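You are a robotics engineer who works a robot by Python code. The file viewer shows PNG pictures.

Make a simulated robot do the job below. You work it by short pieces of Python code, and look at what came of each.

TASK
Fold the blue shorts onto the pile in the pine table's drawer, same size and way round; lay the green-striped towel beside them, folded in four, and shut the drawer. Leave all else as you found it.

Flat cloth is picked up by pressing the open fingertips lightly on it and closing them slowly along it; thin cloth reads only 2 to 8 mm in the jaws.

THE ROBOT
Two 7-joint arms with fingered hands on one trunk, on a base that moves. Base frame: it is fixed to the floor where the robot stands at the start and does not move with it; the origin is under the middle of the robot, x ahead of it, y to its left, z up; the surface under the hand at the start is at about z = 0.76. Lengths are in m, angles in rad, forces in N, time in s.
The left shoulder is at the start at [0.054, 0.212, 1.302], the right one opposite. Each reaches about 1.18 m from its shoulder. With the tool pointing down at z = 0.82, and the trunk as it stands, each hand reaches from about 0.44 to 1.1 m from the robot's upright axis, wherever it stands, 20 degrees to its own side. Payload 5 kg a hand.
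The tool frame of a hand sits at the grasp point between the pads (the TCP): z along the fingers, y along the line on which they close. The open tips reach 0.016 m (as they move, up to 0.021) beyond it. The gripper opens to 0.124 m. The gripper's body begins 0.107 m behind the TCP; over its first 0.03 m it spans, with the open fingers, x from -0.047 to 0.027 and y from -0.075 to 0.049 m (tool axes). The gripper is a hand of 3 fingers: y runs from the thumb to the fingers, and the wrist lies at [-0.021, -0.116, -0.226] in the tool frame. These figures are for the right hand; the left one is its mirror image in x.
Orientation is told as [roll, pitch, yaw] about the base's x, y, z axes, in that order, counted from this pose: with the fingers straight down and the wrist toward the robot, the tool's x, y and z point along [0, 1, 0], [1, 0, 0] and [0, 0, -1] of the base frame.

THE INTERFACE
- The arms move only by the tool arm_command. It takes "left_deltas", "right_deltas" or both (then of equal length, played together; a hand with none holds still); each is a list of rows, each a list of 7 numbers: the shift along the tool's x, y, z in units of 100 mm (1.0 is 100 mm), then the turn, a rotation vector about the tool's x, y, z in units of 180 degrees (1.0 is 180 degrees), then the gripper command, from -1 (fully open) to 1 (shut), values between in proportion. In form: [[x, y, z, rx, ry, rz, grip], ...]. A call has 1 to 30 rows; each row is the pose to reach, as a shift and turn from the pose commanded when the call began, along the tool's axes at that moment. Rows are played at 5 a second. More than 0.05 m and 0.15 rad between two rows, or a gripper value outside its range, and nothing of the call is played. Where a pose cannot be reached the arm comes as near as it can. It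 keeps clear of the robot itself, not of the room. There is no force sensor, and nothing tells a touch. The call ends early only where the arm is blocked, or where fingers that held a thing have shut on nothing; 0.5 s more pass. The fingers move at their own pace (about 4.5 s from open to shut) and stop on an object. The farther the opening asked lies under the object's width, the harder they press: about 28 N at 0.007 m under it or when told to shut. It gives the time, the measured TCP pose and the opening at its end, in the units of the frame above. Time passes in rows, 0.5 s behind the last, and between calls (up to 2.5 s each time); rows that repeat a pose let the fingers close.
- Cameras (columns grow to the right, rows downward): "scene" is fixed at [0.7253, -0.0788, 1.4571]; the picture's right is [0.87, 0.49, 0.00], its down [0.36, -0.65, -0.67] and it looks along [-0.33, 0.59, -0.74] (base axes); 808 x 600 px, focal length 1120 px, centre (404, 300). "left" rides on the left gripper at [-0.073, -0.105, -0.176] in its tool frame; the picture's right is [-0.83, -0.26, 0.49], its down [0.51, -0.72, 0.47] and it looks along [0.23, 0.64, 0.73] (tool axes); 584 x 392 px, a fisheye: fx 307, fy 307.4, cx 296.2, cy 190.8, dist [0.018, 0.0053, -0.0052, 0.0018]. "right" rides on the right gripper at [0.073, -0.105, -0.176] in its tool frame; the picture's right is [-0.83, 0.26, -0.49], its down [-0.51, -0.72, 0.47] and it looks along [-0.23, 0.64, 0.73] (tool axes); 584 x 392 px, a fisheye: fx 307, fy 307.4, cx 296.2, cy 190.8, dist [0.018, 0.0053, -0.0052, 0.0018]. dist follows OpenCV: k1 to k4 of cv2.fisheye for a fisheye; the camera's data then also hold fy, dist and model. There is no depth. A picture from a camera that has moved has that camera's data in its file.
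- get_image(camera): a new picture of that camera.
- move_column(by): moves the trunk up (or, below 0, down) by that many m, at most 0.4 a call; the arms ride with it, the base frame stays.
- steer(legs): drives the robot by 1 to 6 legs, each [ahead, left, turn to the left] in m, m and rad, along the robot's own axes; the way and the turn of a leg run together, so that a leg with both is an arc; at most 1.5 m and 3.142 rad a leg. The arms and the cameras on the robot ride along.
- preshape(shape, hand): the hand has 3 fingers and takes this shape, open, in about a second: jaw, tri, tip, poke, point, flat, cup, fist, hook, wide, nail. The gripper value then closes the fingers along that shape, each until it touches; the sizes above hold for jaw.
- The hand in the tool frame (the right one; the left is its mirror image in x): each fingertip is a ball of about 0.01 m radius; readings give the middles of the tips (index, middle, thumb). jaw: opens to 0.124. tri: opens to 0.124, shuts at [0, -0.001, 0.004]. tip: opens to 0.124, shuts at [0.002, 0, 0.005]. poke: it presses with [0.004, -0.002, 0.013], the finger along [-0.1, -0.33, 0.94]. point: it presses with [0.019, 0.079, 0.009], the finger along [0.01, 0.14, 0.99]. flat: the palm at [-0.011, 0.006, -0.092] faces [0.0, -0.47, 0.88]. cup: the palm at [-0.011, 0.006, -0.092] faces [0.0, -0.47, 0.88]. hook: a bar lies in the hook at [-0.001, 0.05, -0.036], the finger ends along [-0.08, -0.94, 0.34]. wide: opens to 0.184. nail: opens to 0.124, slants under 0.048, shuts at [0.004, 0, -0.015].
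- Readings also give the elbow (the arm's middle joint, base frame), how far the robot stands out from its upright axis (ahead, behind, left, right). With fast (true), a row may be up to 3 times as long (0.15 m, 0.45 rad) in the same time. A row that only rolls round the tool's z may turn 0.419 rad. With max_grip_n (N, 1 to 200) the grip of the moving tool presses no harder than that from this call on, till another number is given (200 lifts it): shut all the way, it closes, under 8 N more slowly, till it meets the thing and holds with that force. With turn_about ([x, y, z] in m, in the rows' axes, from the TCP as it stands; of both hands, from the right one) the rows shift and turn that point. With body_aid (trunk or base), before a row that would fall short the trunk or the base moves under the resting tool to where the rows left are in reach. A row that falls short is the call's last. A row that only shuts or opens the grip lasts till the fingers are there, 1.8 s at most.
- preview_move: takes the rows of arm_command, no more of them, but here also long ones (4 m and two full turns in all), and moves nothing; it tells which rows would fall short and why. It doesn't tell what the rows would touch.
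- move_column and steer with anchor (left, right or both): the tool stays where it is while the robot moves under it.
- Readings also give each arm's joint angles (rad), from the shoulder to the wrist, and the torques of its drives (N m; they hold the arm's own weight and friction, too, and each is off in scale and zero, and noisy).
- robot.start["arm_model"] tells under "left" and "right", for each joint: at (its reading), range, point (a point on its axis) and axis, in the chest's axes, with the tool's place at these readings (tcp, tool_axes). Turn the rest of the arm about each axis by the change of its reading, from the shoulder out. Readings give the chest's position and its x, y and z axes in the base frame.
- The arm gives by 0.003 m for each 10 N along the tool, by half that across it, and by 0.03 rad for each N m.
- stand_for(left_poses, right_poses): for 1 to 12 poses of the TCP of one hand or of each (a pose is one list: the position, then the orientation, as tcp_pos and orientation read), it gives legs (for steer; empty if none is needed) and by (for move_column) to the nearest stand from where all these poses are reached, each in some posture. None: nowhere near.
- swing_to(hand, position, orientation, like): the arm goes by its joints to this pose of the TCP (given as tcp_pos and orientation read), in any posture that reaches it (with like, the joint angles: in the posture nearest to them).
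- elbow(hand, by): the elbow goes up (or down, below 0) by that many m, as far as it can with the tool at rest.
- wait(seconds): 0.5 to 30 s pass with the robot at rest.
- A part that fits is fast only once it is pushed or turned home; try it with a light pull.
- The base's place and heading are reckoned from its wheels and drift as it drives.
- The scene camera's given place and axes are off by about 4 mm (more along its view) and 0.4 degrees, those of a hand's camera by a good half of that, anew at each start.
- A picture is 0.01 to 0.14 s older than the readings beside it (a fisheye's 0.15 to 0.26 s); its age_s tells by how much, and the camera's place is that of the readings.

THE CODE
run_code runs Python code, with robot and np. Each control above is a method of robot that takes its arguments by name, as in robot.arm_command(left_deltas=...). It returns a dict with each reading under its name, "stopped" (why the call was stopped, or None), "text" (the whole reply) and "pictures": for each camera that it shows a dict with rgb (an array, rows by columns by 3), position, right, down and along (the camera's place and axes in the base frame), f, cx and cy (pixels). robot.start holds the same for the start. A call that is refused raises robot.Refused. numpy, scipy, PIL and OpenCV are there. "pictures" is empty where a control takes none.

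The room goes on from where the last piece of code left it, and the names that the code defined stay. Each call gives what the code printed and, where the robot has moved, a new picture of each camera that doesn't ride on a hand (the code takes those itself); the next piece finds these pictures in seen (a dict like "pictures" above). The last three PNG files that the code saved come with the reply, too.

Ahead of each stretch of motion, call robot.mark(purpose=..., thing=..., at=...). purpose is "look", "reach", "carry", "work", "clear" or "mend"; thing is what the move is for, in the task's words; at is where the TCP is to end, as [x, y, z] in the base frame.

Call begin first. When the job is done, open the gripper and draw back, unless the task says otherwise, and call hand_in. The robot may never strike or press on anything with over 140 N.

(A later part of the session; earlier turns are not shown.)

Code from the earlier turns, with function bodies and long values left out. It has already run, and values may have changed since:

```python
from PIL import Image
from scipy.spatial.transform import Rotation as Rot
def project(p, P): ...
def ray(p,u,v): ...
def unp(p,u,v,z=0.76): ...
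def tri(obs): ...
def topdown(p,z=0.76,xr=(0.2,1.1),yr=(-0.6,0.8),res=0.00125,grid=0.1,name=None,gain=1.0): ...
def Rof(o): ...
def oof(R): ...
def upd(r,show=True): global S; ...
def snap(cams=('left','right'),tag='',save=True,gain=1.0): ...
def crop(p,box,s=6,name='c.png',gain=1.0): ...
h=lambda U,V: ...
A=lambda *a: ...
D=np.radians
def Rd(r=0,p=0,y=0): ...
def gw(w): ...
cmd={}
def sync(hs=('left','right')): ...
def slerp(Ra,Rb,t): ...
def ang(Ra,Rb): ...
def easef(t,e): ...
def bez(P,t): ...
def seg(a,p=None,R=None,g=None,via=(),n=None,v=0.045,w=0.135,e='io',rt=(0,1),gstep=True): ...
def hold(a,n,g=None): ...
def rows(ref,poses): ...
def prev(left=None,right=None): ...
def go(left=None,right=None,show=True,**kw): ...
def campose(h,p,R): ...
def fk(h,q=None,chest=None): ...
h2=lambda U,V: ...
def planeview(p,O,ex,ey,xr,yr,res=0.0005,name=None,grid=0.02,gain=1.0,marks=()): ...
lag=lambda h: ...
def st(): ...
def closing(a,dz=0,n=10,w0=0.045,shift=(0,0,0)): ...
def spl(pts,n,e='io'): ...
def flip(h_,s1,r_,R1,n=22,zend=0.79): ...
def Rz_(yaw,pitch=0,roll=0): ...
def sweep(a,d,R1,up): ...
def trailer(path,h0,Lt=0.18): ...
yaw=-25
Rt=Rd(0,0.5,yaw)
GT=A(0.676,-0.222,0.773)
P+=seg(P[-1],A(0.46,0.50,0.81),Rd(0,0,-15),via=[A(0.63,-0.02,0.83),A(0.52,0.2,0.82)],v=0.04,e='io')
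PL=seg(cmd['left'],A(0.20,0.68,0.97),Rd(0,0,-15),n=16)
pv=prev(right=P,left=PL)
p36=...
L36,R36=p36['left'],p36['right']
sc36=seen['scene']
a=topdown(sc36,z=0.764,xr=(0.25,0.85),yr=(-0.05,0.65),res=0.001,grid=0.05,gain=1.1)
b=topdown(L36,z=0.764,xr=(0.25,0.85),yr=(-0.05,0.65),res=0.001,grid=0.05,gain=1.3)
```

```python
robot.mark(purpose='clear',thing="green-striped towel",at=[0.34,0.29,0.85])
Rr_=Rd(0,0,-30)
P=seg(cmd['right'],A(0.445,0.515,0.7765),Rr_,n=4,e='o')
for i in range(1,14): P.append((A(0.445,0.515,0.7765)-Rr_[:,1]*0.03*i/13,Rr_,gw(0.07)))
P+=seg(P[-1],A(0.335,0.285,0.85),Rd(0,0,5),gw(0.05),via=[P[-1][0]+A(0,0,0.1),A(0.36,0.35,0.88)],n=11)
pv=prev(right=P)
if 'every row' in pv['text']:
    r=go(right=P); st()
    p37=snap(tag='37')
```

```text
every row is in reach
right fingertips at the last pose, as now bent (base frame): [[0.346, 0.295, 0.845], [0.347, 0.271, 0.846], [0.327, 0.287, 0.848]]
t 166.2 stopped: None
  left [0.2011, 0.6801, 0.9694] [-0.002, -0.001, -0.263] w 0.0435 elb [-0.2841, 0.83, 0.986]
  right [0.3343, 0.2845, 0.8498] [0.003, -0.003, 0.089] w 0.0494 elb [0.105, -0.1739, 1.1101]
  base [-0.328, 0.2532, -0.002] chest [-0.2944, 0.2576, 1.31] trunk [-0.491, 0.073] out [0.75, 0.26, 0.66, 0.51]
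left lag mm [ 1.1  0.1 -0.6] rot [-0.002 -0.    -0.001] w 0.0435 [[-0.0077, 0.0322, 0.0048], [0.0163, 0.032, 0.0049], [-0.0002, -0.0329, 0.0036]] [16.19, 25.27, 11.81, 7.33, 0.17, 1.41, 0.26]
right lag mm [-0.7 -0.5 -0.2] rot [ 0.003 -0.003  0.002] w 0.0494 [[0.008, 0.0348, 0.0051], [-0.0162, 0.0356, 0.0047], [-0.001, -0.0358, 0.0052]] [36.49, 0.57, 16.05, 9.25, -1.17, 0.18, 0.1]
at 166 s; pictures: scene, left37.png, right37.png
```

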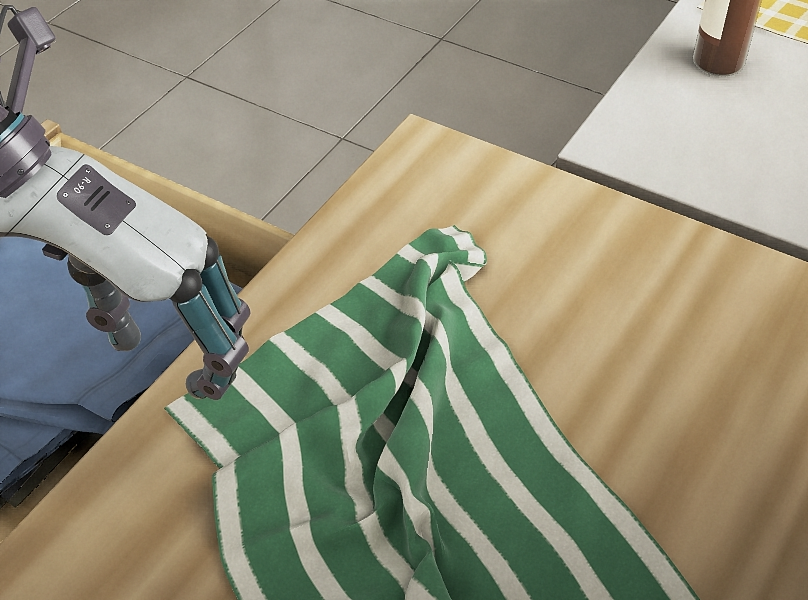

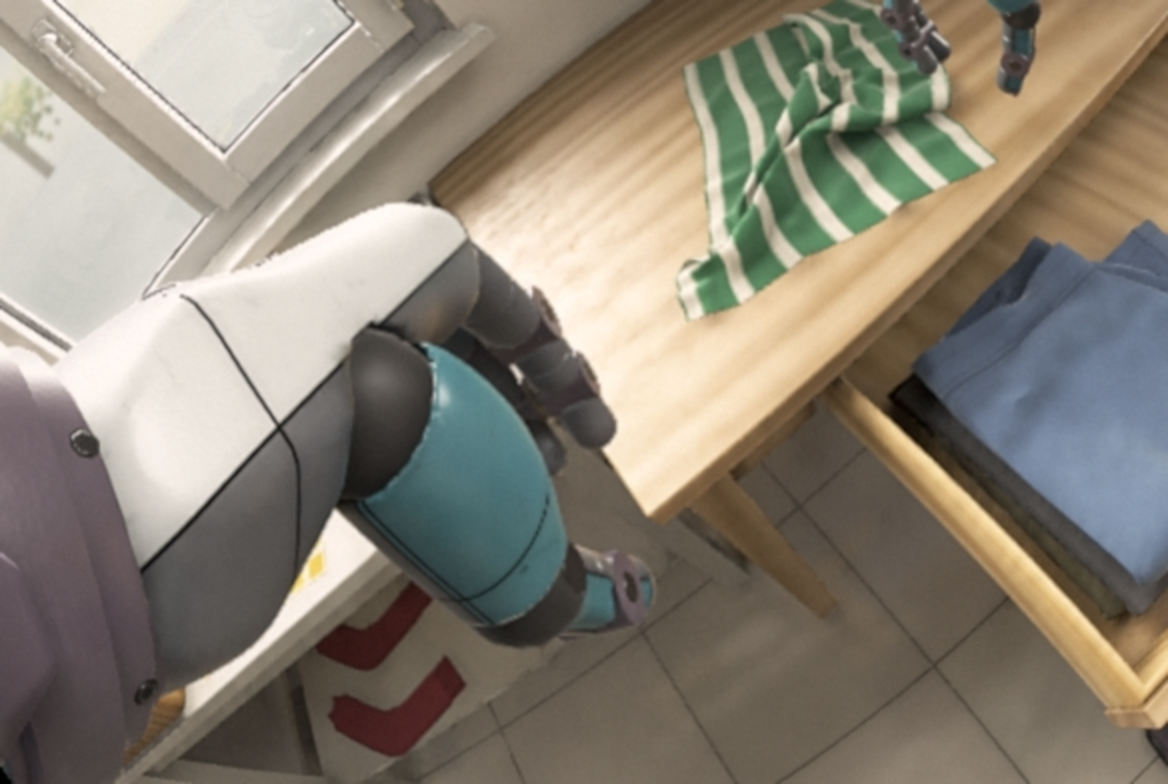

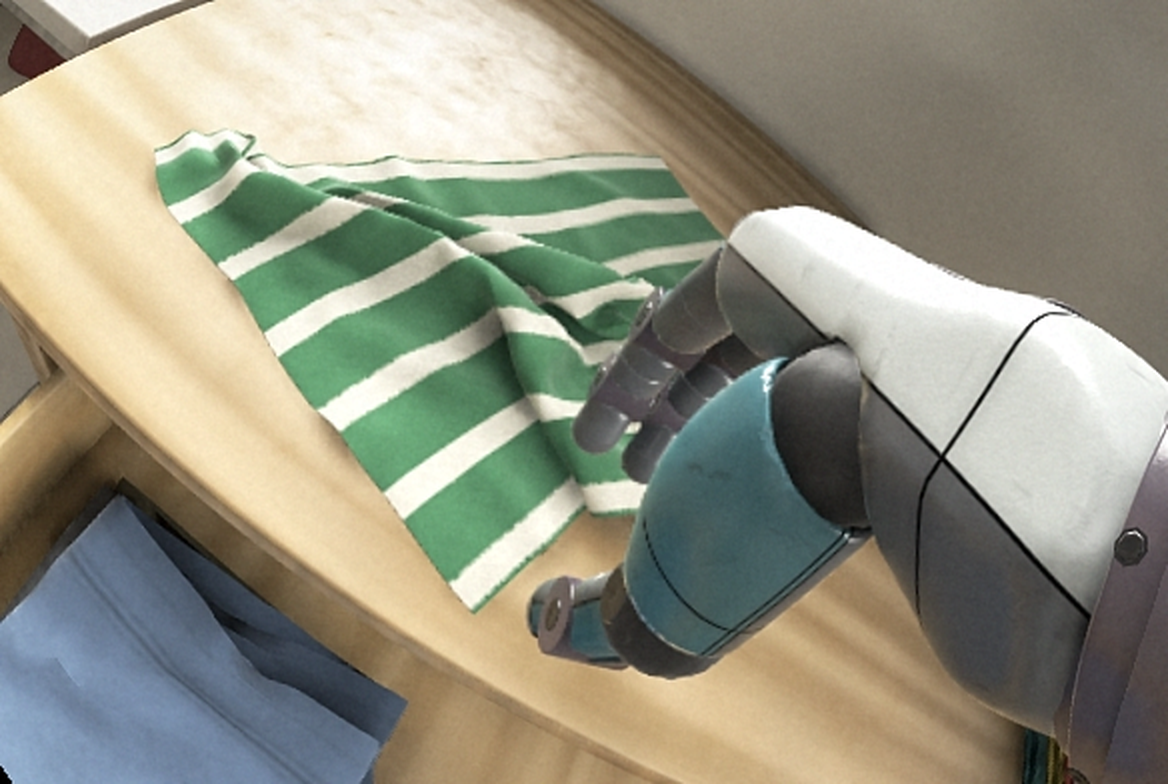

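```python
L37,R37=p37['left'],p37['right']; sc37=seen['scene']
print('c2',tri([(L37,*h2(998,162)),(R37,*h2(473,613)),(sc37,164,407)]),unp(R37,*h2(473,613),0.762))
print('c1',tri([(L37,*h2(687,322)),(R37,*h2(154,150))]),unp(L37,*h2(687,322),0.762))
print('c3',tri([(L37,*h2(683,66)),(R37,*h2(662,156))]))
a=topdown(sc37,z=0.764,xr=(0.27,0.6),yr=(0.2,0.62),res=0.0006,grid=0.02,gain=1.1)
b=topdown(L37,z=0.764,xr=(0.27,0.6),yr=(0.2,0.62),res=0.0006,grid=0.02,gain=1.2)
Image.fromarray(np.hstack([a,b])).save('c.png')
topdown(L37,z=0.764,xr=(0.25,0.9),yr=(-0.05,0.65),res=0.001,grid=0.05,gain=1.3,name='d.png')
crop(sc37,(380,200,520,320),s=6,name='e.png')
```

```text
c2 (array([0.31 , 0.287, 0.759]), [0.0023053360788862745, 0.0012082106419107619, 0.0016020605065112643]) [0.308 0.288 0.762]
c1 (array([0.411, 0.575, 0.765]), [0.0009276520652581506, 0.0009276520652582088]) [0.415 0.575 0.762]
c3 (array([0.735, 0.323, 0.763]), [0.0012846467850437854, 0.0012846467850438513])
at 166 s; pictures: c.png, d.png, e.png
```

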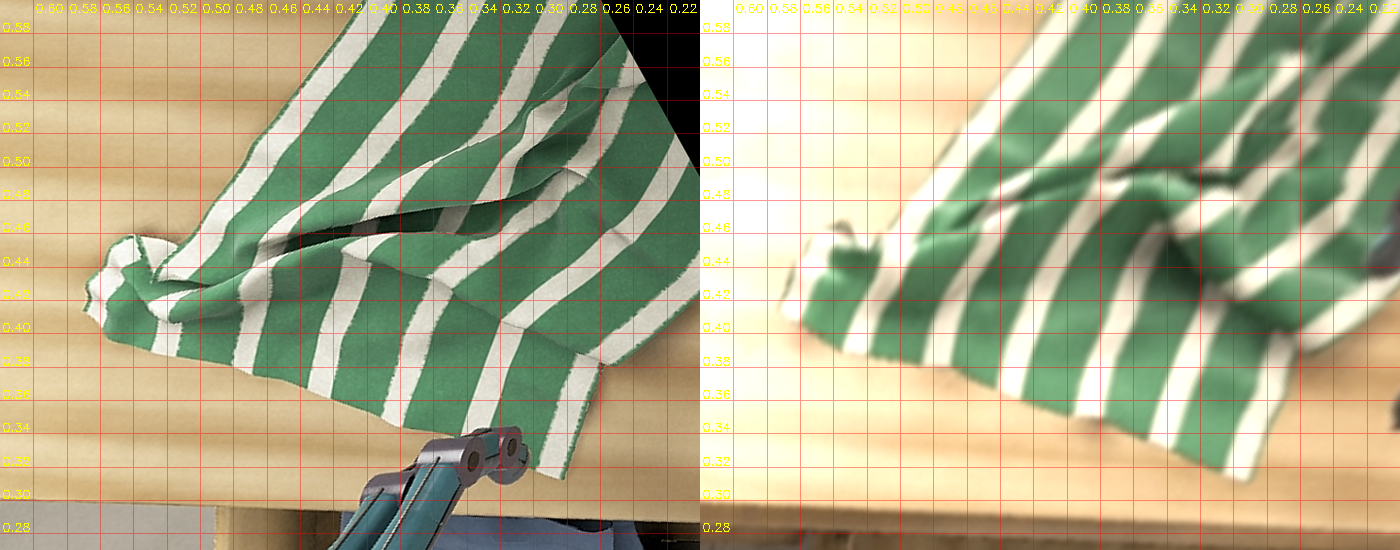

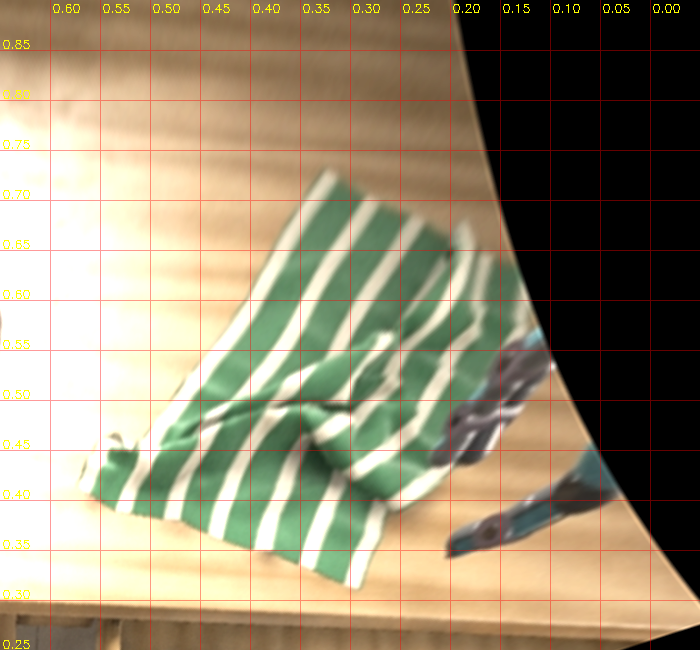

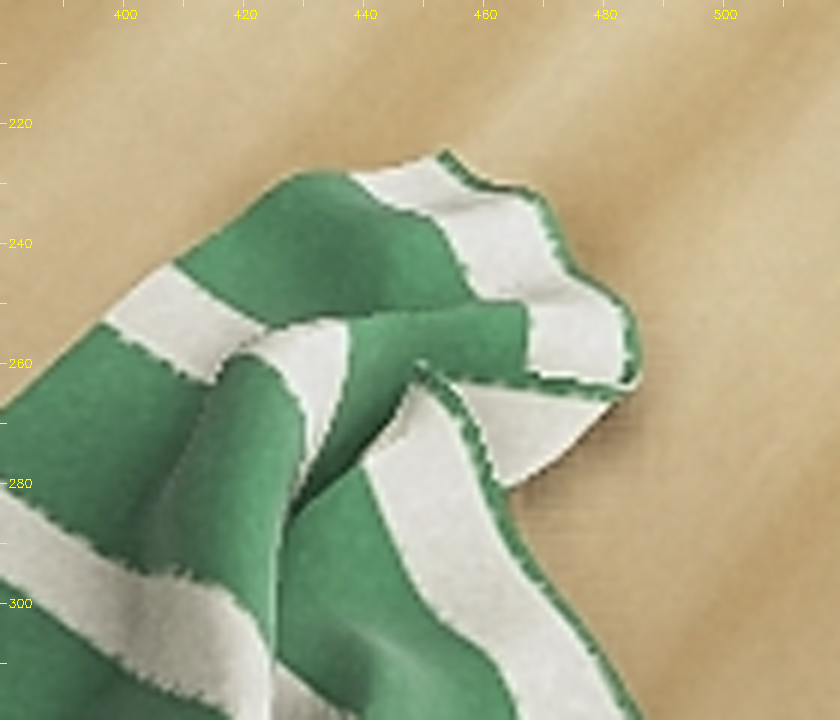

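```python
robot.mark(purpose='reach',thing="green-striped towel",at=[0.346,0.307,0.775])
r=upd(robot.steer(legs=[[0,0.17,0]],anchor='both')); sync()
Rl=Rd(0,-14,-45); Rr_=Rd(0,0,25)
thL=A(0.420,0.562,0.82)
tl=thL-Rl@A(0,-0.031,0.004)
PL=seg(cmd['left'],tl,Rl,gw(0.042),via=[A(0.38,0.6,0.92)])
PR=seg(cmd['right'],A(0.344,0.305,0.825),Rr_,gw(0.04),n=len(PL))
pv=prev(left=PL,right=PR)
if 'every row' in pv['text']:
    r=go(left=PL,right=PR); st()
    p38=snap(tag='38')
```

```text
t 170.3 stopped: None
  left [0.2015, 0.6771, 0.9694] [0.0, -0.001, -0.263] w 0.0435 elb [-0.198, 0.9511, 0.947]
  right [0.3351, 0.2829, 0.8492] [0.003, -0.002, 0.087] w 0.0494 elb [0.0191, -0.135, 1.1551]
  base [-0.3316, 0.4252, 0.004] chest [-0.2938, 0.425, 1.3095] trunk [-0.49, 0.073] out [0.75, 0.26, 0.62, 0.64]
every row is in reach
left fingertips at the last pose, as now bent (base frame): [[0.457, 0.513, 0.835], [0.474, 0.53, 0.835], [0.418, 0.563, 0.82]]
right fingertips at the last pose, as now bent (base frame): [[0.372, 0.328, 0.82], [0.382, 0.306, 0.82], [0.311, 0.29, 0.821]]
t 172.6 stopped: None
  left [0.441, 0.5417, 0.8315] [0.002, -0.246, -0.787] w 0.0426 elb [-0.062, 0.8371, 0.921]
  right [0.3437, 0.3054, 0.8252] [0.0, 0.004, 0.439] w 0.0398 elb [0.0272, -0.1308, 1.159]
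  base [-0.3316, 0.4254, 0.004] chest [-0.2935, 0.4258, 1.3088] trunk [-0.49, 0.073] out [0.84, 0.26, 0.5, 0.64]
left lag mm [0.4 0.3 0.1] rot [ 0.    -0.003 -0.001] w 0.0426 [[-0.0079, 0.0303, 0.0052], [0.0165, 0.03, 0.0052], [-0.0007, -0.0327, 0.0036]] [35.19, 8.21, 11.19, 12.92, 0.73, 1.71, 0.14]
right lag mm [-0.3  0.4  0.2] rot [-0.002  0.004  0.003] w 0.0398 [[0.0076, 0.0283, 0.0048], [-0.0152, 0.0299, 0.0047], [0.0005, -0.031, 0.0034]] [32.87, 6.2, 15.72, 7.71, -0.54, 0.52, 0.04]
at 173 s; pictures: scene, left38.png, right38.png
```

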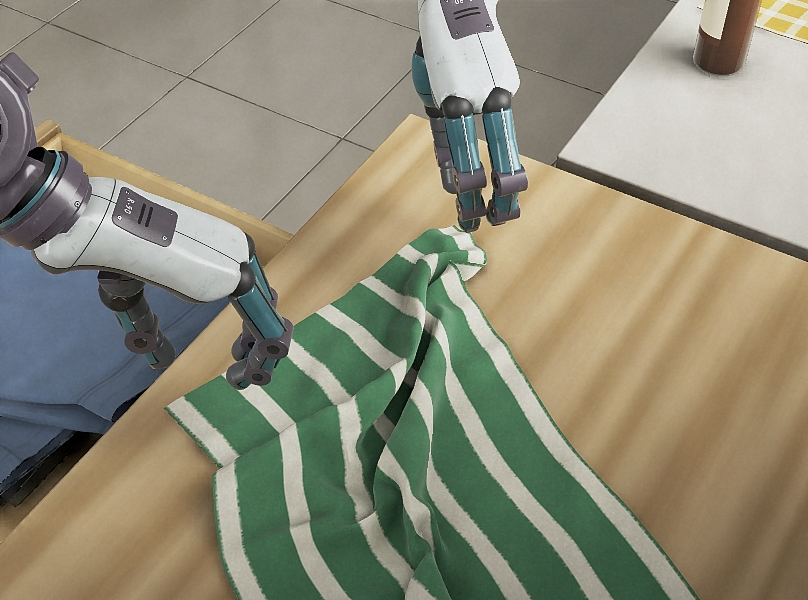

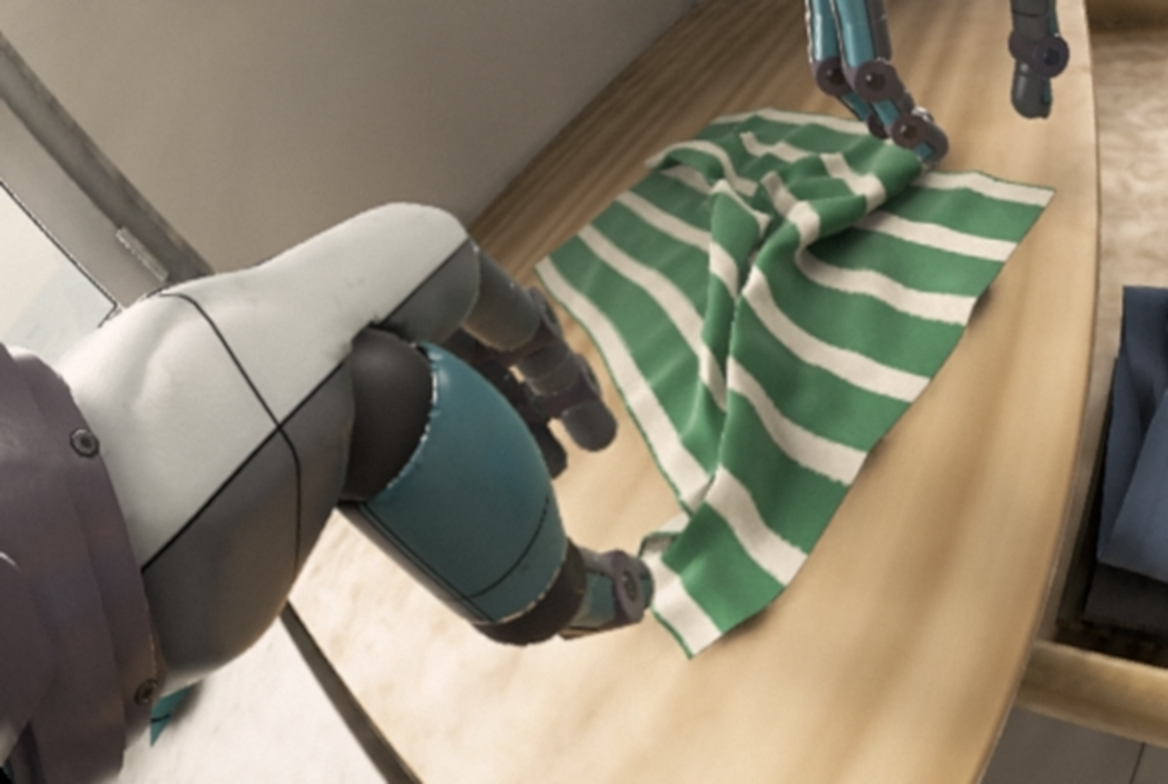

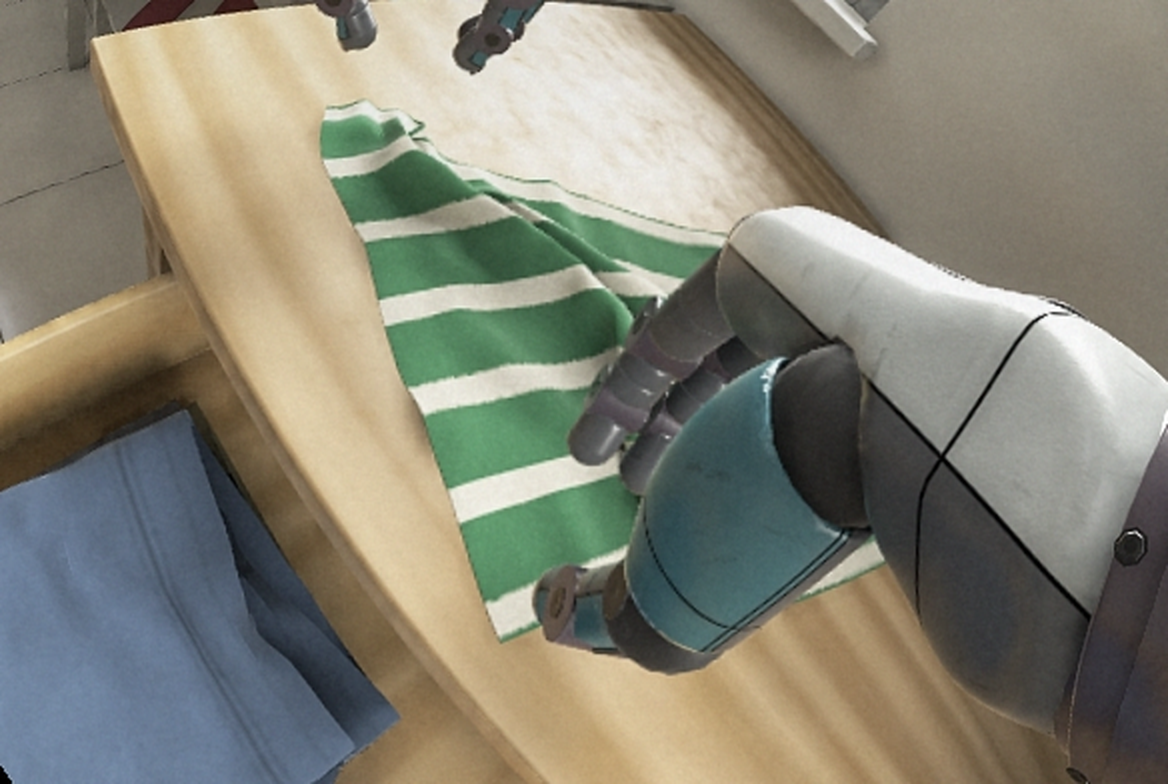

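```python
L38,R38=p38['left'],p38['right']
c1=unp(L38,*h2(691,659),0.762); c2=unp(R38,*h2(499,644),0.761)
print(c1,c2,unp(L38,*h2(1056,190),0.761),unp(R38,*h2(327,106),0.762))
dirv=lambda a_:A(np.cos(D(a_)),np.sin(D(a_)),0)
thL=c1+0.016*dirv(-62); thL[2]=0.769
tl=thL-Rl@A(0,-0.0327,0.0036)
GR=c2+(0.015+0.031)*dirv(25); GR[2]=0.772
print(tl,GR)
robot.mark(purpose='work',thing="green-striped towel",at=list(GR))
PL=seg(cmd['left'],tl,via=[tl+A(0,0,0.02)],n=5,e='o'); PR=seg(cmd['right'],GR,Rd(0,0.5,25),via=[GR+A(0,0,0.02)],n=5,e='o')
r=go(left=PL,right=PR); st()
dz=float(np.clip(lag('left')[2]-0.0018,-0.005,0.004)); print('dz',dz)
P=[(tl+A(0,0,dz),Rl,cmd['left'][2])]
P+=seg(P[-1],tl+A(-0.075,0.03,dz),n=7)
r=go(left=P); st()
p39=snap(['left'],tag='39')
```

```text
[0.419 0.568 0.762] [0.308 0.285 0.761] [0.312 0.283 0.761] [0.416 0.577 0.762]
[0.448 0.532 0.78 ] [0.35  0.304 0.772]
t 174.2 stopped: None
  left [0.4475, 0.5322, 0.7843] [0.001, -0.243, -0.787] w 0.0427 elb [-0.0639, 0.8211, 0.913]
  right [0.3496, 0.3051, 0.7749] [0.0, 0.007, 0.438] w 0.0403 elb [0.03, -0.118, 1.138]
  base [-0.3316, 0.4254, 0.004] chest [-0.2952, 0.4257, 1.3094] trunk [-0.49, 0.073] out [0.84, 0.26, 0.49, 0.62]
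left lag mm [-0.7  0.3  3.9] rot [ 0.002  0.    -0.001] w 0.0427 [[-0.0079, 0.0303, 0.0052], [0.0165, 0.03, 0.0052], [-0.0002, -0.0312, 0.0027]] [31.74, 8.09, 7.87, 10.83, 0.27, 1.04, 0.22]
right lag mm [0.  1.  2.9] rot [ 0.001 -0.002  0.002] w 0.0403 [[0.0076, 0.0283, 0.0048], [-0.0152, 0.0299, 0.0047], [-0.0011, -0.031, 0.0029]] [28.71, 6.16, 12.61, 7.85, -0.07, 0.24, -0.07]
dz 0.002096089399297309
t 176.4 stopped: None
  left [0.3731, 0.5615, 0.7843] [0.002, -0.248, -0.785] w 0.0426 elb [-0.1338, 0.8629, 0.9041]
  right [0.3496, 0.3051, 0.775] [0.0, 0.01, 0.44] w 0.0398 elb [0.03, -0.118, 1.138]
  base [-0.3316, 0.4254, 0.004] chest [-0.2949, 0.4255, 1.3098] trunk [-0.49, 0.073] out [0.77, 0.26, 0.53, 0.62]
left lag mm [-0.1 -0.4  1.8] rot [-0.001 -0.004  0.001] w 0.0426 [[-0.0079, 0.0303, 0.0052], [0.0165, 0.03, 0.0052], [-0.0002, -0.0312, 0.0027]] [27.5, 12.4, 9.78, 9.7, 0.49, 0.71, 0.05]
right lag mm [0. 1. 3.] rot [-0.001  0.001  0.004] w 0.0398 [[0.0088, 0.0285, 0.0048], [-0.0152, 0.0299, 0.0047], [0.0001, -0.0314, 0.0036]] [30.38, 5.67, 13.18, 6.49, -0.02, 0.0, -0.06]
at 176 s; pictures: scene, left39.png
```

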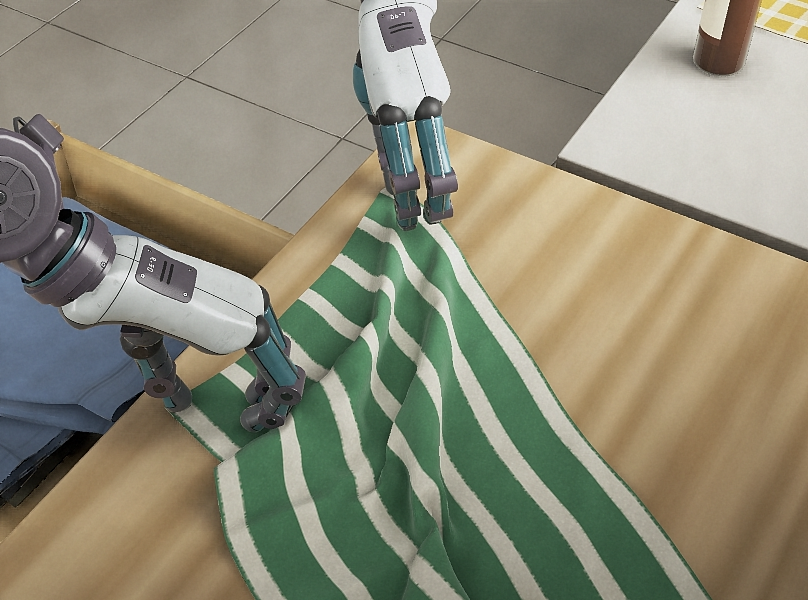

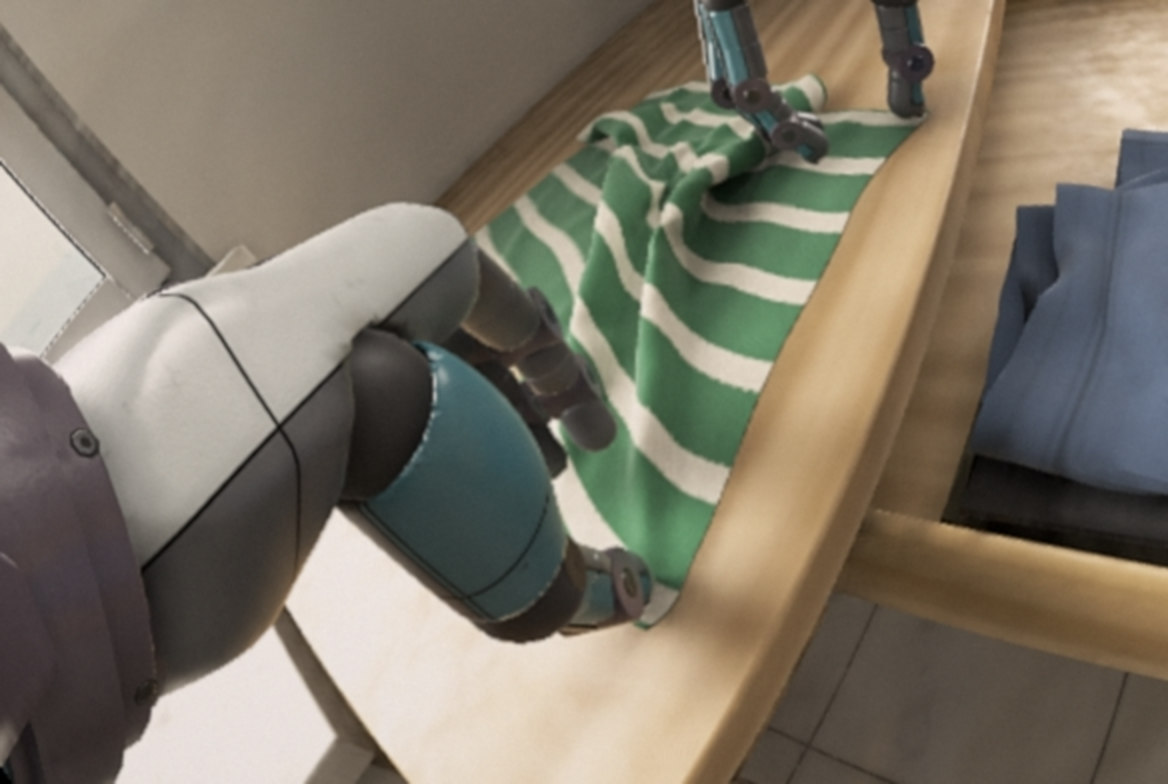

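```python
a=cmd['left']; th=a[0]+a[1]@A(0,-0.0312,0.003)
R1=Rd(0,0.5,-58); P=[]
for i in(1,2,3):
    Ri=slerp(a[1],R1,i/3); P.append((th+A(0,0,-0.0008*i/3)-Ri@A(0,-0.0312,0.003),Ri,a[2]))
print(P[-1][0])
PL=P+closing(P[-1],0,n=9,w0=0.042); PR=hold(cmd['right'],3)+closing(cmd['right'],0,n=9,w0=0.04)
r=go(left=PL,right=PR); st()
if not r['stopped']:
    r=go(left=seg(cmd['left'],cmd['left'][0]+A(0,0,0.04),n=5,e='i'),right=seg(cmd['right'],cmd['right'][0]+A(0,0,0.04),n=5,e='i')); st()
p40=snap(tag='40')
```

```text
[0.369 0.556 0.774]
t 181.7 stopped: None
  left [0.3683, 0.5564, 0.7769] [-0.002, 0.004, -1.012] w 0.0 elb [-0.0639, 0.8621, 0.9349]
  right [0.3488, 0.3054, 0.7742] [0.002, 0.009, 0.438] w 0.004 elb [0.0292, -0.118, 1.1384]
  base [-0.3316, 0.4254, 0.004] chest [-0.2952, 0.4257, 1.3098] trunk [-0.49, 0.073] out [0.75, 0.26, 0.53, 0.62]
left lag mm [-0.5  0.1  2.9] rot [-0.005 -0.001  0.   ] w 0.0 [[-0.0081, 0.0103, 0.0051], [0.0151, 0.0072, 0.0048], [0.0005, -0.0058, 0.0046]] [29.41, 10.46, 9.42, 10.1, 0.4, 0.48, 0.16]
right lag mm [-0.8  1.3  2.2] rot [0.002 0.001 0.002] w 0.004 [[0.0072, 0.0104, 0.0038], [-0.0164, 0.008, 0.0042], [0.0016, -0.0043, 0.0011]] [31.37, 6.62, 13.99, 6.21, -0.6, 0.02, -0.19]
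t 183.3 stopped: None
  left [0.3685, 0.5562, 0.8143] [-0.002, 0.007, -1.012] w 0.0 elb [-0.0549, 0.8678, 0.943]
  right [0.3488, 0.3051, 0.8123] [0.0, 0.01, 0.438] w 0.0014 elb [0.0308, -0.1262, 1.1579]
  base [-0.3317, 0.4254, 0.004] chest [-0.2937, 0.4258, 1.3089] trunk [-0.49, 0.073] out [0.75, 0.26, 0.54, 0.63]
left lag mm [-0.3 -0.1  0.3] rot [-0.003  0.001  0.   ] w 0.0 [[-0.0086, 0.0063, 0.0053], [0.0159, 0.0051, 0.0039], [0.0013, -0.0065, 0.0032]] [35.84, 8.5, 13.15, 11.23, 0.96, 1.15, 0.03]
right lag mm [-0.8  1.   0.3] rot [-0.001  0.001  0.002] w 0.0014 [[0.0129, 0.0092, 0.0038], [-0.0156, 0.0064, 0.0028], [0.0029, -0.0039, 0.0013]] [34.04, 4.2, 16.36, 7.09, -0.47, 0.55, 0.02]
at 184 s; pictures: scene, left40.png, right40.png
```

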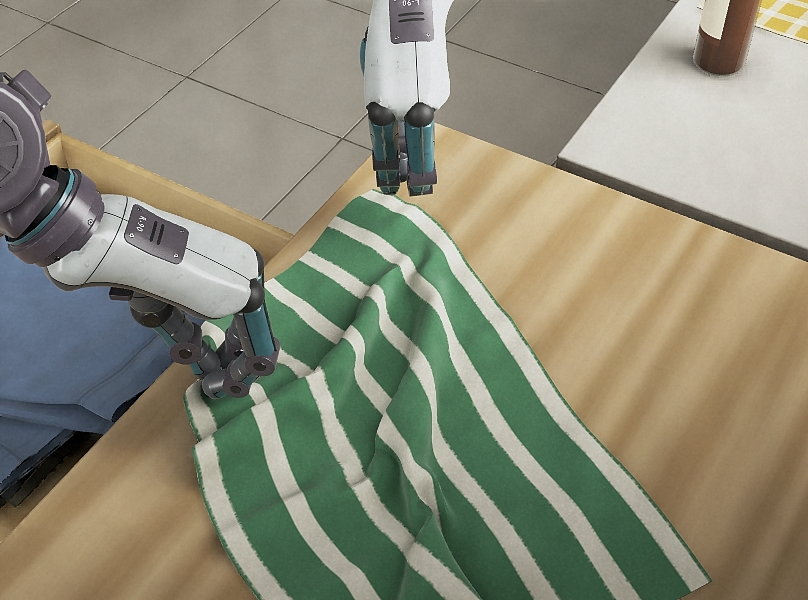

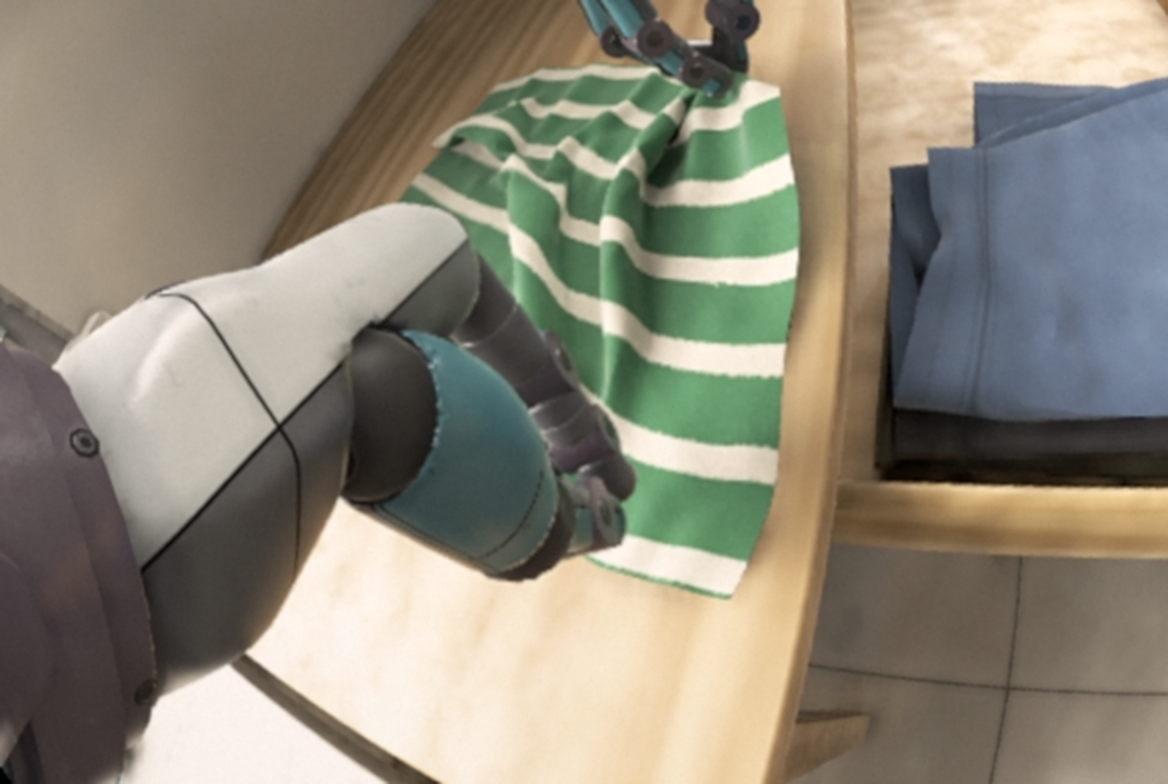

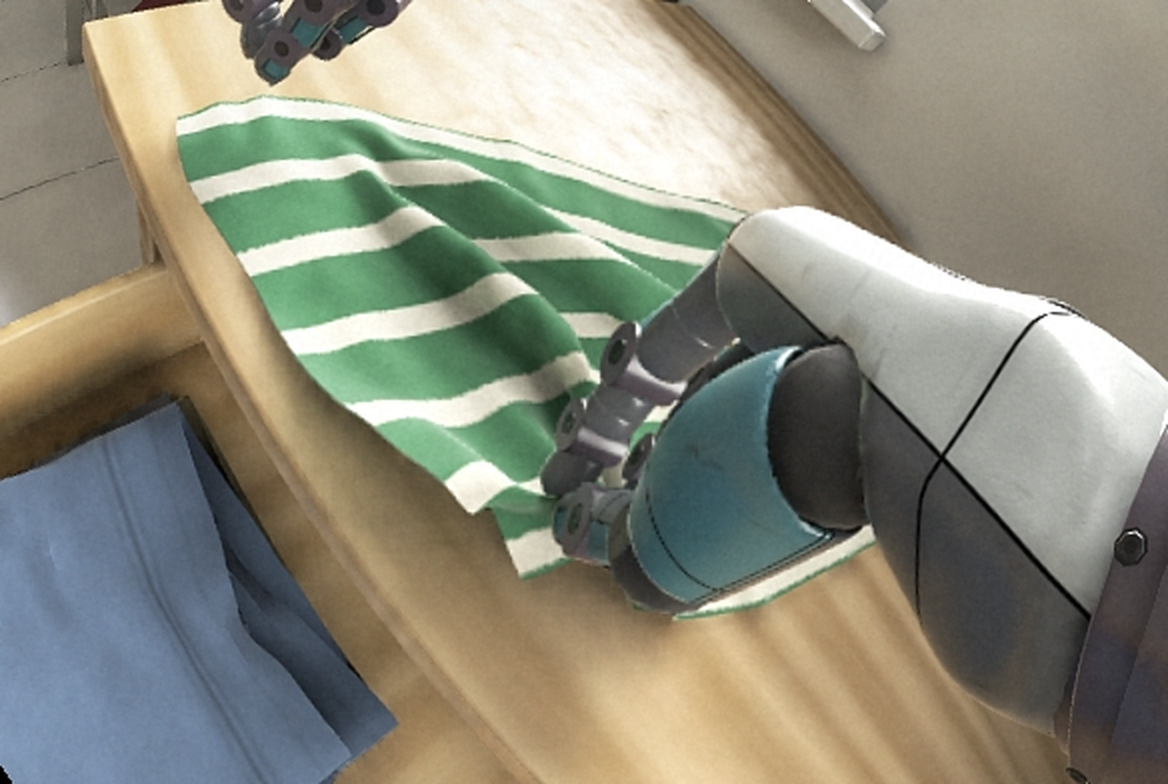

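```python
L40=p40['left']
c1=unp(L40,*h2(732,599),0.763); e1=unp(L40,*h2(600,562),0.763); e2=unp(L40,*h2(778,482),0.763); print(c1,e1,e2)
az=lambda v:np.degrees(np.arctan2(v[1],v[0]))
yaw=(az(e1-c1)+az(e2-c1))/2; print(az(e1-c1),az(e2-c1),yaw)
GL=c1+(0.016+0.033)*dirv(yaw); GL[2]=0.7735
R1=Rd(0,-2,yaw)
robot.mark(purpose='mend',thing="green-striped towel",at=list(GL))
P=seg(cmd['left'],GL+A(0,0,0.028),R1,gw(0.046),n=8); P+=seg(P[-1],GL,n=3,e='o')
r=go(left=P); st()
p41=snap(['left'],tag='41')
```

```text
[0.329 0.575 0.763] [0.39  0.566 0.763] [0.317 0.527 0.763]
-8.182582325636075 -103.79914065427815 -55.99086148995711
t 186.4 stopped: None
  left [0.3566, 0.5347, 0.7779] [0.004, -0.031, -0.982] w 0.0461 elb [-0.077, 0.858, 0.9251]
  right [0.3483, 0.3049, 0.8118] [0.0, 0.01, 0.438] w 0.0014 elb [0.0308, -0.1262, 1.1579]
  base [-0.3316, 0.4254, 0.004] chest [-0.2947, 0.4256, 1.3092] trunk [-0.49, 0.073] out [0.75, 0.26, 0.53, 0.63]
left lag mm [0.3 0.1 4.4] rot [ 0.005 -0.001 -0.005] w 0.0461 [[-0.0096, 0.0333, 0.0044], [0.0161, 0.0331, 0.0047], [0.0002, -0.0342, 0.0038]] [27.62, 8.46, 7.88, 8.43, 0.38, 0.91, 0.05]
right lag mm [-1.3  0.8 -0.2] rot [-0.001  0.001  0.002] w 0.0014 [[0.0129, 0.0092, 0.0038], [-0.0156, 0.0064, 0.0028], [0.0029, -0.0039, 0.0013]] [34.19, 5.32, 16.45, 7.54, -0.73, 0.6, -0.03]
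at 186 s; pictures: scene, left41.png
```

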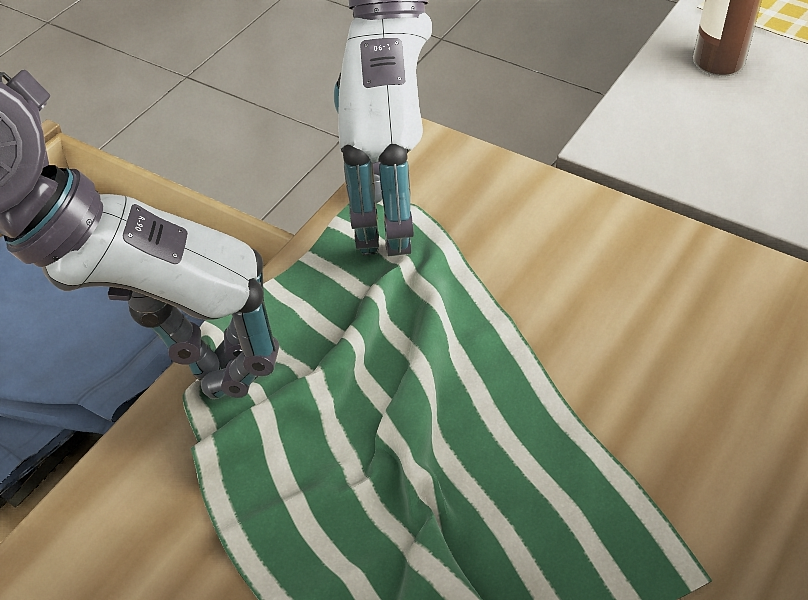

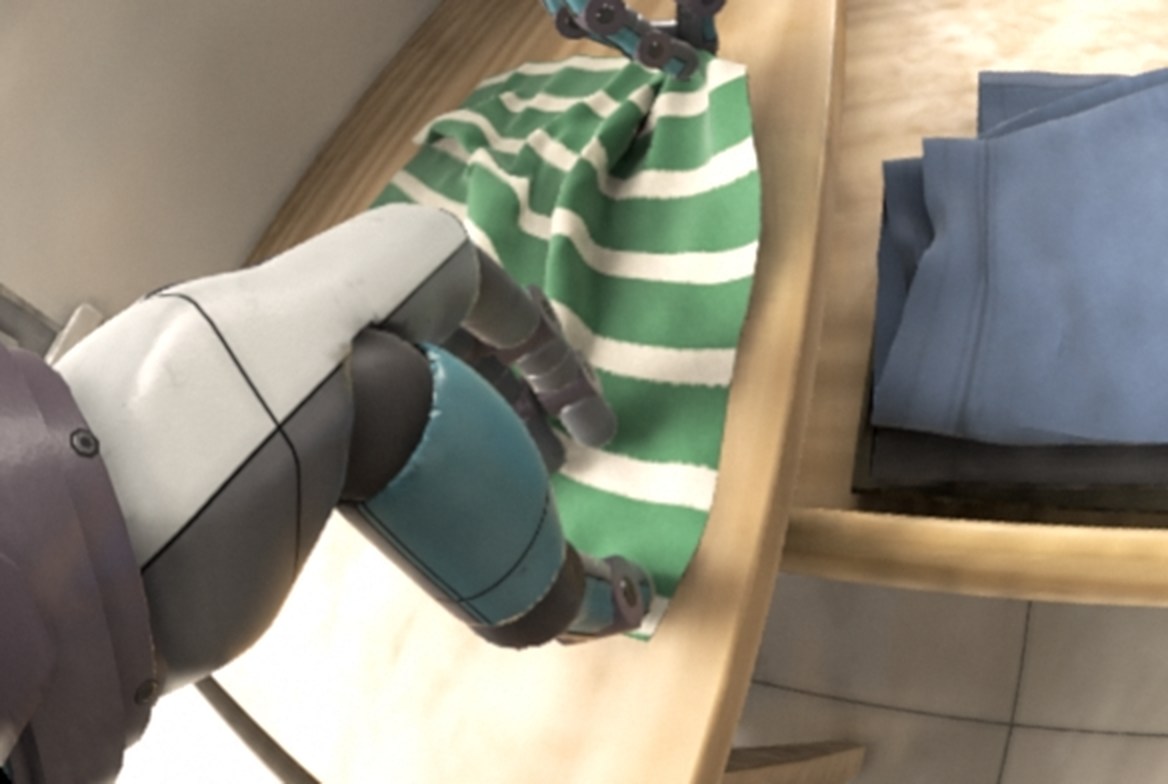

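```python
R1=Rd(0,-0.5,yaw); a=(cmd['left'][0]+A(0,0,-0.0005),R1,cmd['left'][2])
r=go(left=[a]+closing(a,0,n=11,w0=0.046,shift=0.02*dirv(yaw))); st()
if not r['stopped']:
    r=go(left=seg(cmd['left'],cmd['left'][0]+A(0,-0.005,0.04),n=5,e='i')); st()
p42=snap(tag='42')
```

```text
t 189.8 stopped: None
  left [0.3671, 0.5181, 0.775] [-0.004, -0.014, -0.983] w 0.0035 elb [-0.0621, 0.8418, 0.924]
  right [0.3487, 0.305, 0.812] [0.0, 0.01, 0.438] w 0.0014 elb [0.032, -0.1259, 1.158]
  base [-0.3316, 0.4254, 0.004] chest [-0.2942, 0.4258, 1.309] trunk [-0.49, 0.073] out [0.75, 0.26, 0.51, 0.63]
left lag mm [-0.4  0.1  2. ] rot [-0.007  0.    -0.006] w 0.0035 [[-0.0092, 0.0088, 0.0035], [0.0145, 0.0048, 0.0024], [0.0005, -0.0032, -0.0001]] [32.3, 7.43, 10.51, 10.08, 0.69, 0.64, 0.24]
right lag mm [-0.9  0.9  0. ] rot [-0.001  0.001  0.002] w 0.0014 [[0.0129, 0.0092, 0.0038], [-0.0156, 0.0064, 0.0028], [0.0029, -0.0039, 0.0013]] [33.73, 5.34, 16.26, 7.56, -0.66, 0.46, 0.03]
t 191.4 stopped: None
  left [0.367, 0.5134, 0.813] [-0.004, -0.012, -0.983] w 0.0016 elb [-0.0501, 0.8451, 0.9319]
  right [0.349, 0.305, 0.8118] [0.0, 0.01, 0.438] w 0.0014 elb [0.032, -0.1259, 1.158]
  base [-0.3316, 0.4254, 0.004] chest [-0.2937, 0.4258, 1.309] trunk [-0.49, 0.073] out [0.75, 0.26, 0.52, 0.63]
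left lag mm [-0.5  0.4 -0. ] rot [-0.005  0.001 -0.006] w 0.0016 [[-0.0074, 0.0087, 0.0044], [0.0145, 0.0048, 0.0024], [0.0, -0.0042, 0.0007]] [35.09, 6.52, 12.34, 12.38, 0.71, 1.2, 0.22]
right lag mm [-0.6  0.9 -0.2] rot [-0.001  0.001  0.002] w 0.0014 [[0.0129, 0.0092, 0.0038], [-0.0156, 0.0064, 0.0028], [0.0029, -0.0039, 0.0013]] [34.65, 5.17, 16.31, 7.92, -0.68, 0.41, 0.03]
at 191 s; pictures: scene, left42.png, right42.png
```

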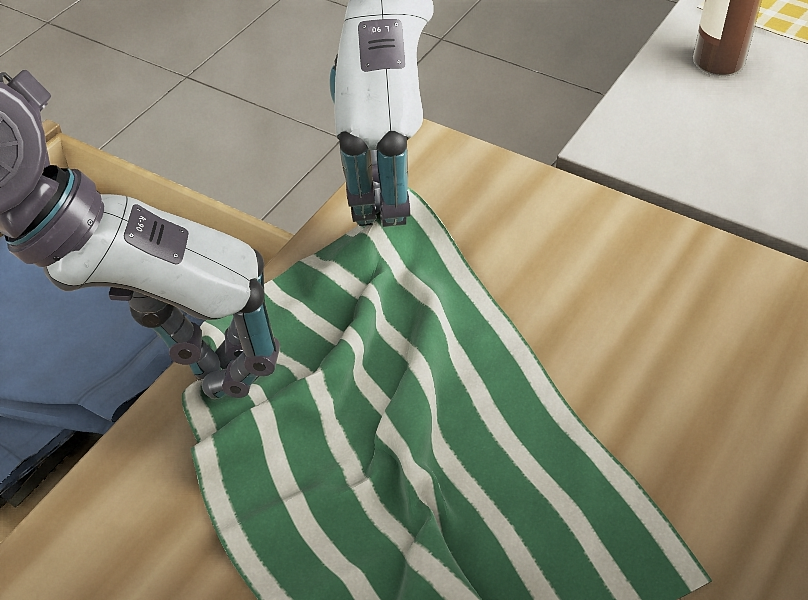

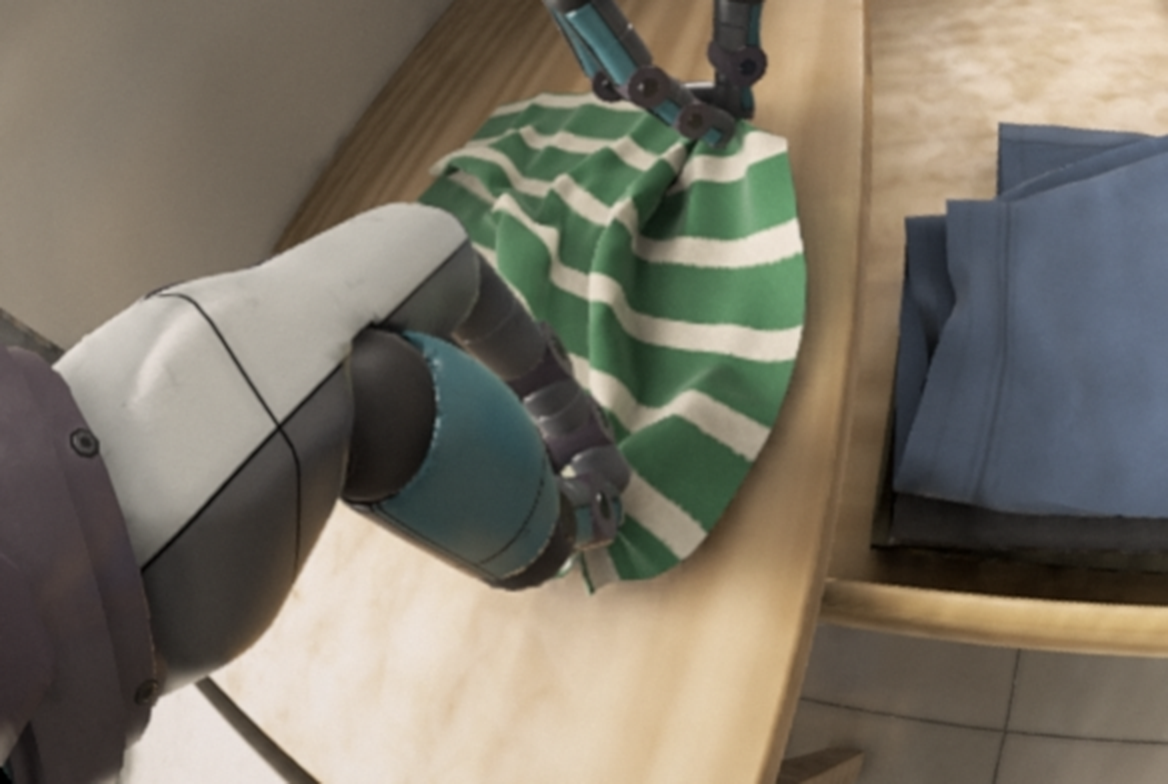

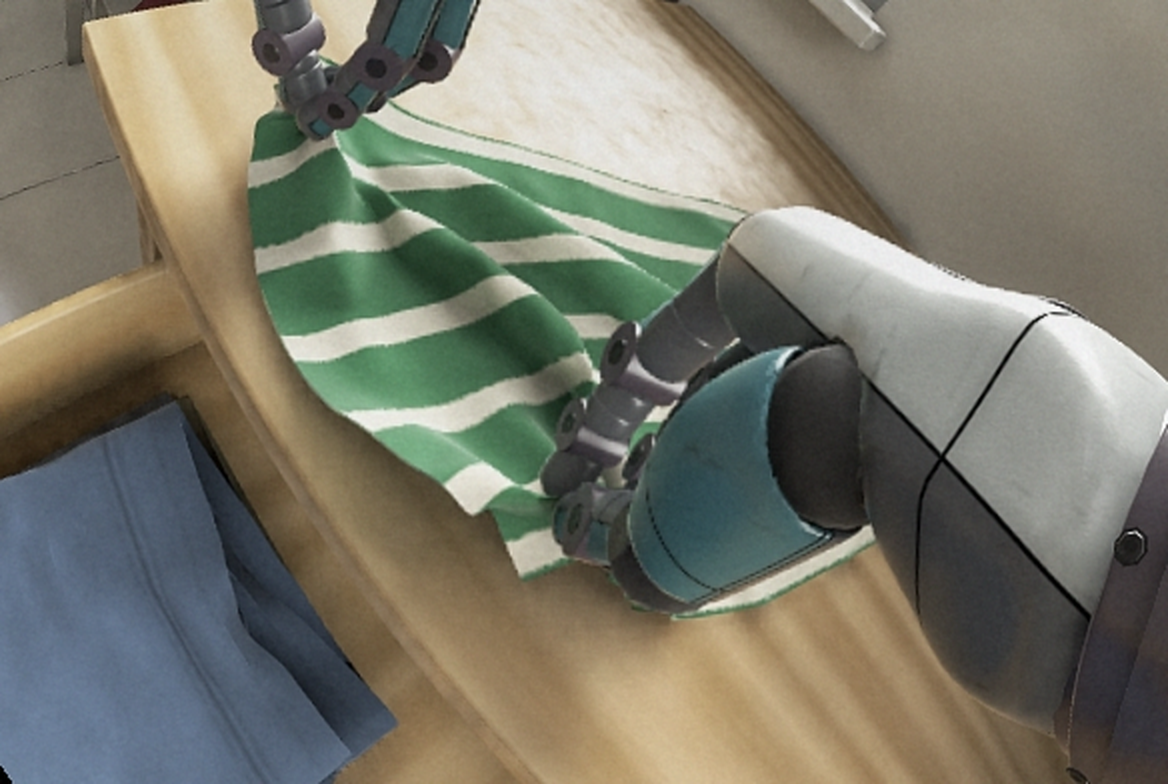

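```python
def Rw_(pitch,yaw): return Rot.from_euler('y',D(pitch)).as_matrix()@Rd(0,0,yaw)
robot.mark(purpose='work',thing="green-striped towel",at=[0.56,0.263,1.26])
for pit in(-20,-35,-50):
    PL=seg(cmd['left'],A(0.56,0.476,1.26),Rw_(pit,-48),via=[A(0.42,0.50,1.0)],n=20)
    PR=seg(cmd['right'],A(0.56,0.264,1.26),Rw_(pit,35),via=[A(0.41,0.29,1.0)],n=20)
    pv=prev(left=PL,right=PR)
    if 'every row' in pv['text']: break
print(pit,[round(float(np.linalg.norm(a[0]-b[0])),3) for a,b in zip(PL,PR)])
if 'every row' in pv['text']:
    r=go(left=PL,right=PR); st()
    p43=snap(tag='43')
```

```text
every row is in reach
left fingertips at the last pose, as now bent (base frame): [[0.561, 0.465, 1.257], [0.574, 0.482, 1.264], [0.558, 0.478, 1.259]]
right fingertips at the last pose, as now bent (base frame): [[0.561, 0.281, 1.256], [0.573, 0.256, 1.263], [0.556, 0.265, 1.258]]
-20 [0.21, 0.21, 0.21, 0.21, 0.21, 0.21, 0.21, 0.21, 0.21, 0.211, 0.211, 0.211, 0.211, 0.211, 0.211, 0.212, 0.212, 0.212, 0.212, 0.212]
t 195.9 stopped: None
  left [0.5599, 0.4764, 1.2598] [0.265, -0.234, -0.869] w 0.0014 elb [0.161, 0.762, 1.1453]
  right [0.5603, 0.2653, 1.2599] [-0.211, -0.286, 0.641] w 0.0013 elb [0.083, -0.1041, 1.337]
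  base [-0.3316, 0.4254, 0.004] chest [-0.2936, 0.4257, 1.3088] trunk [-0.49, 0.073] out [0.94, 0.26, 0.43, 0.62]
left lag mm [-0.1  0.4 -0.2] rot [-0.002 -0.003 -0.   ] w 0.0014 [[-0.0074, 0.0087, 0.0044], [0.0145, 0.0048, 0.0024], [0.0, -0.0042, 0.0007]] [50.26, 0.99, 11.61, 8.43, 0.15, 1.82, 0.4]
right lag mm [ 0.3  1.3 -0.1] rot [-0.003 -0.005 -0.001] w 0.0013 [[0.0129, 0.0092, 0.0038], [-0.0156, 0.0064, 0.0028], [0.0029, -0.0039, 0.0013]] [42.21, -0.43, 18.39, -0.62, -0.43, 1.06, 0.17]
at 197 s; pictures: scene, left43.png, right43.png
```

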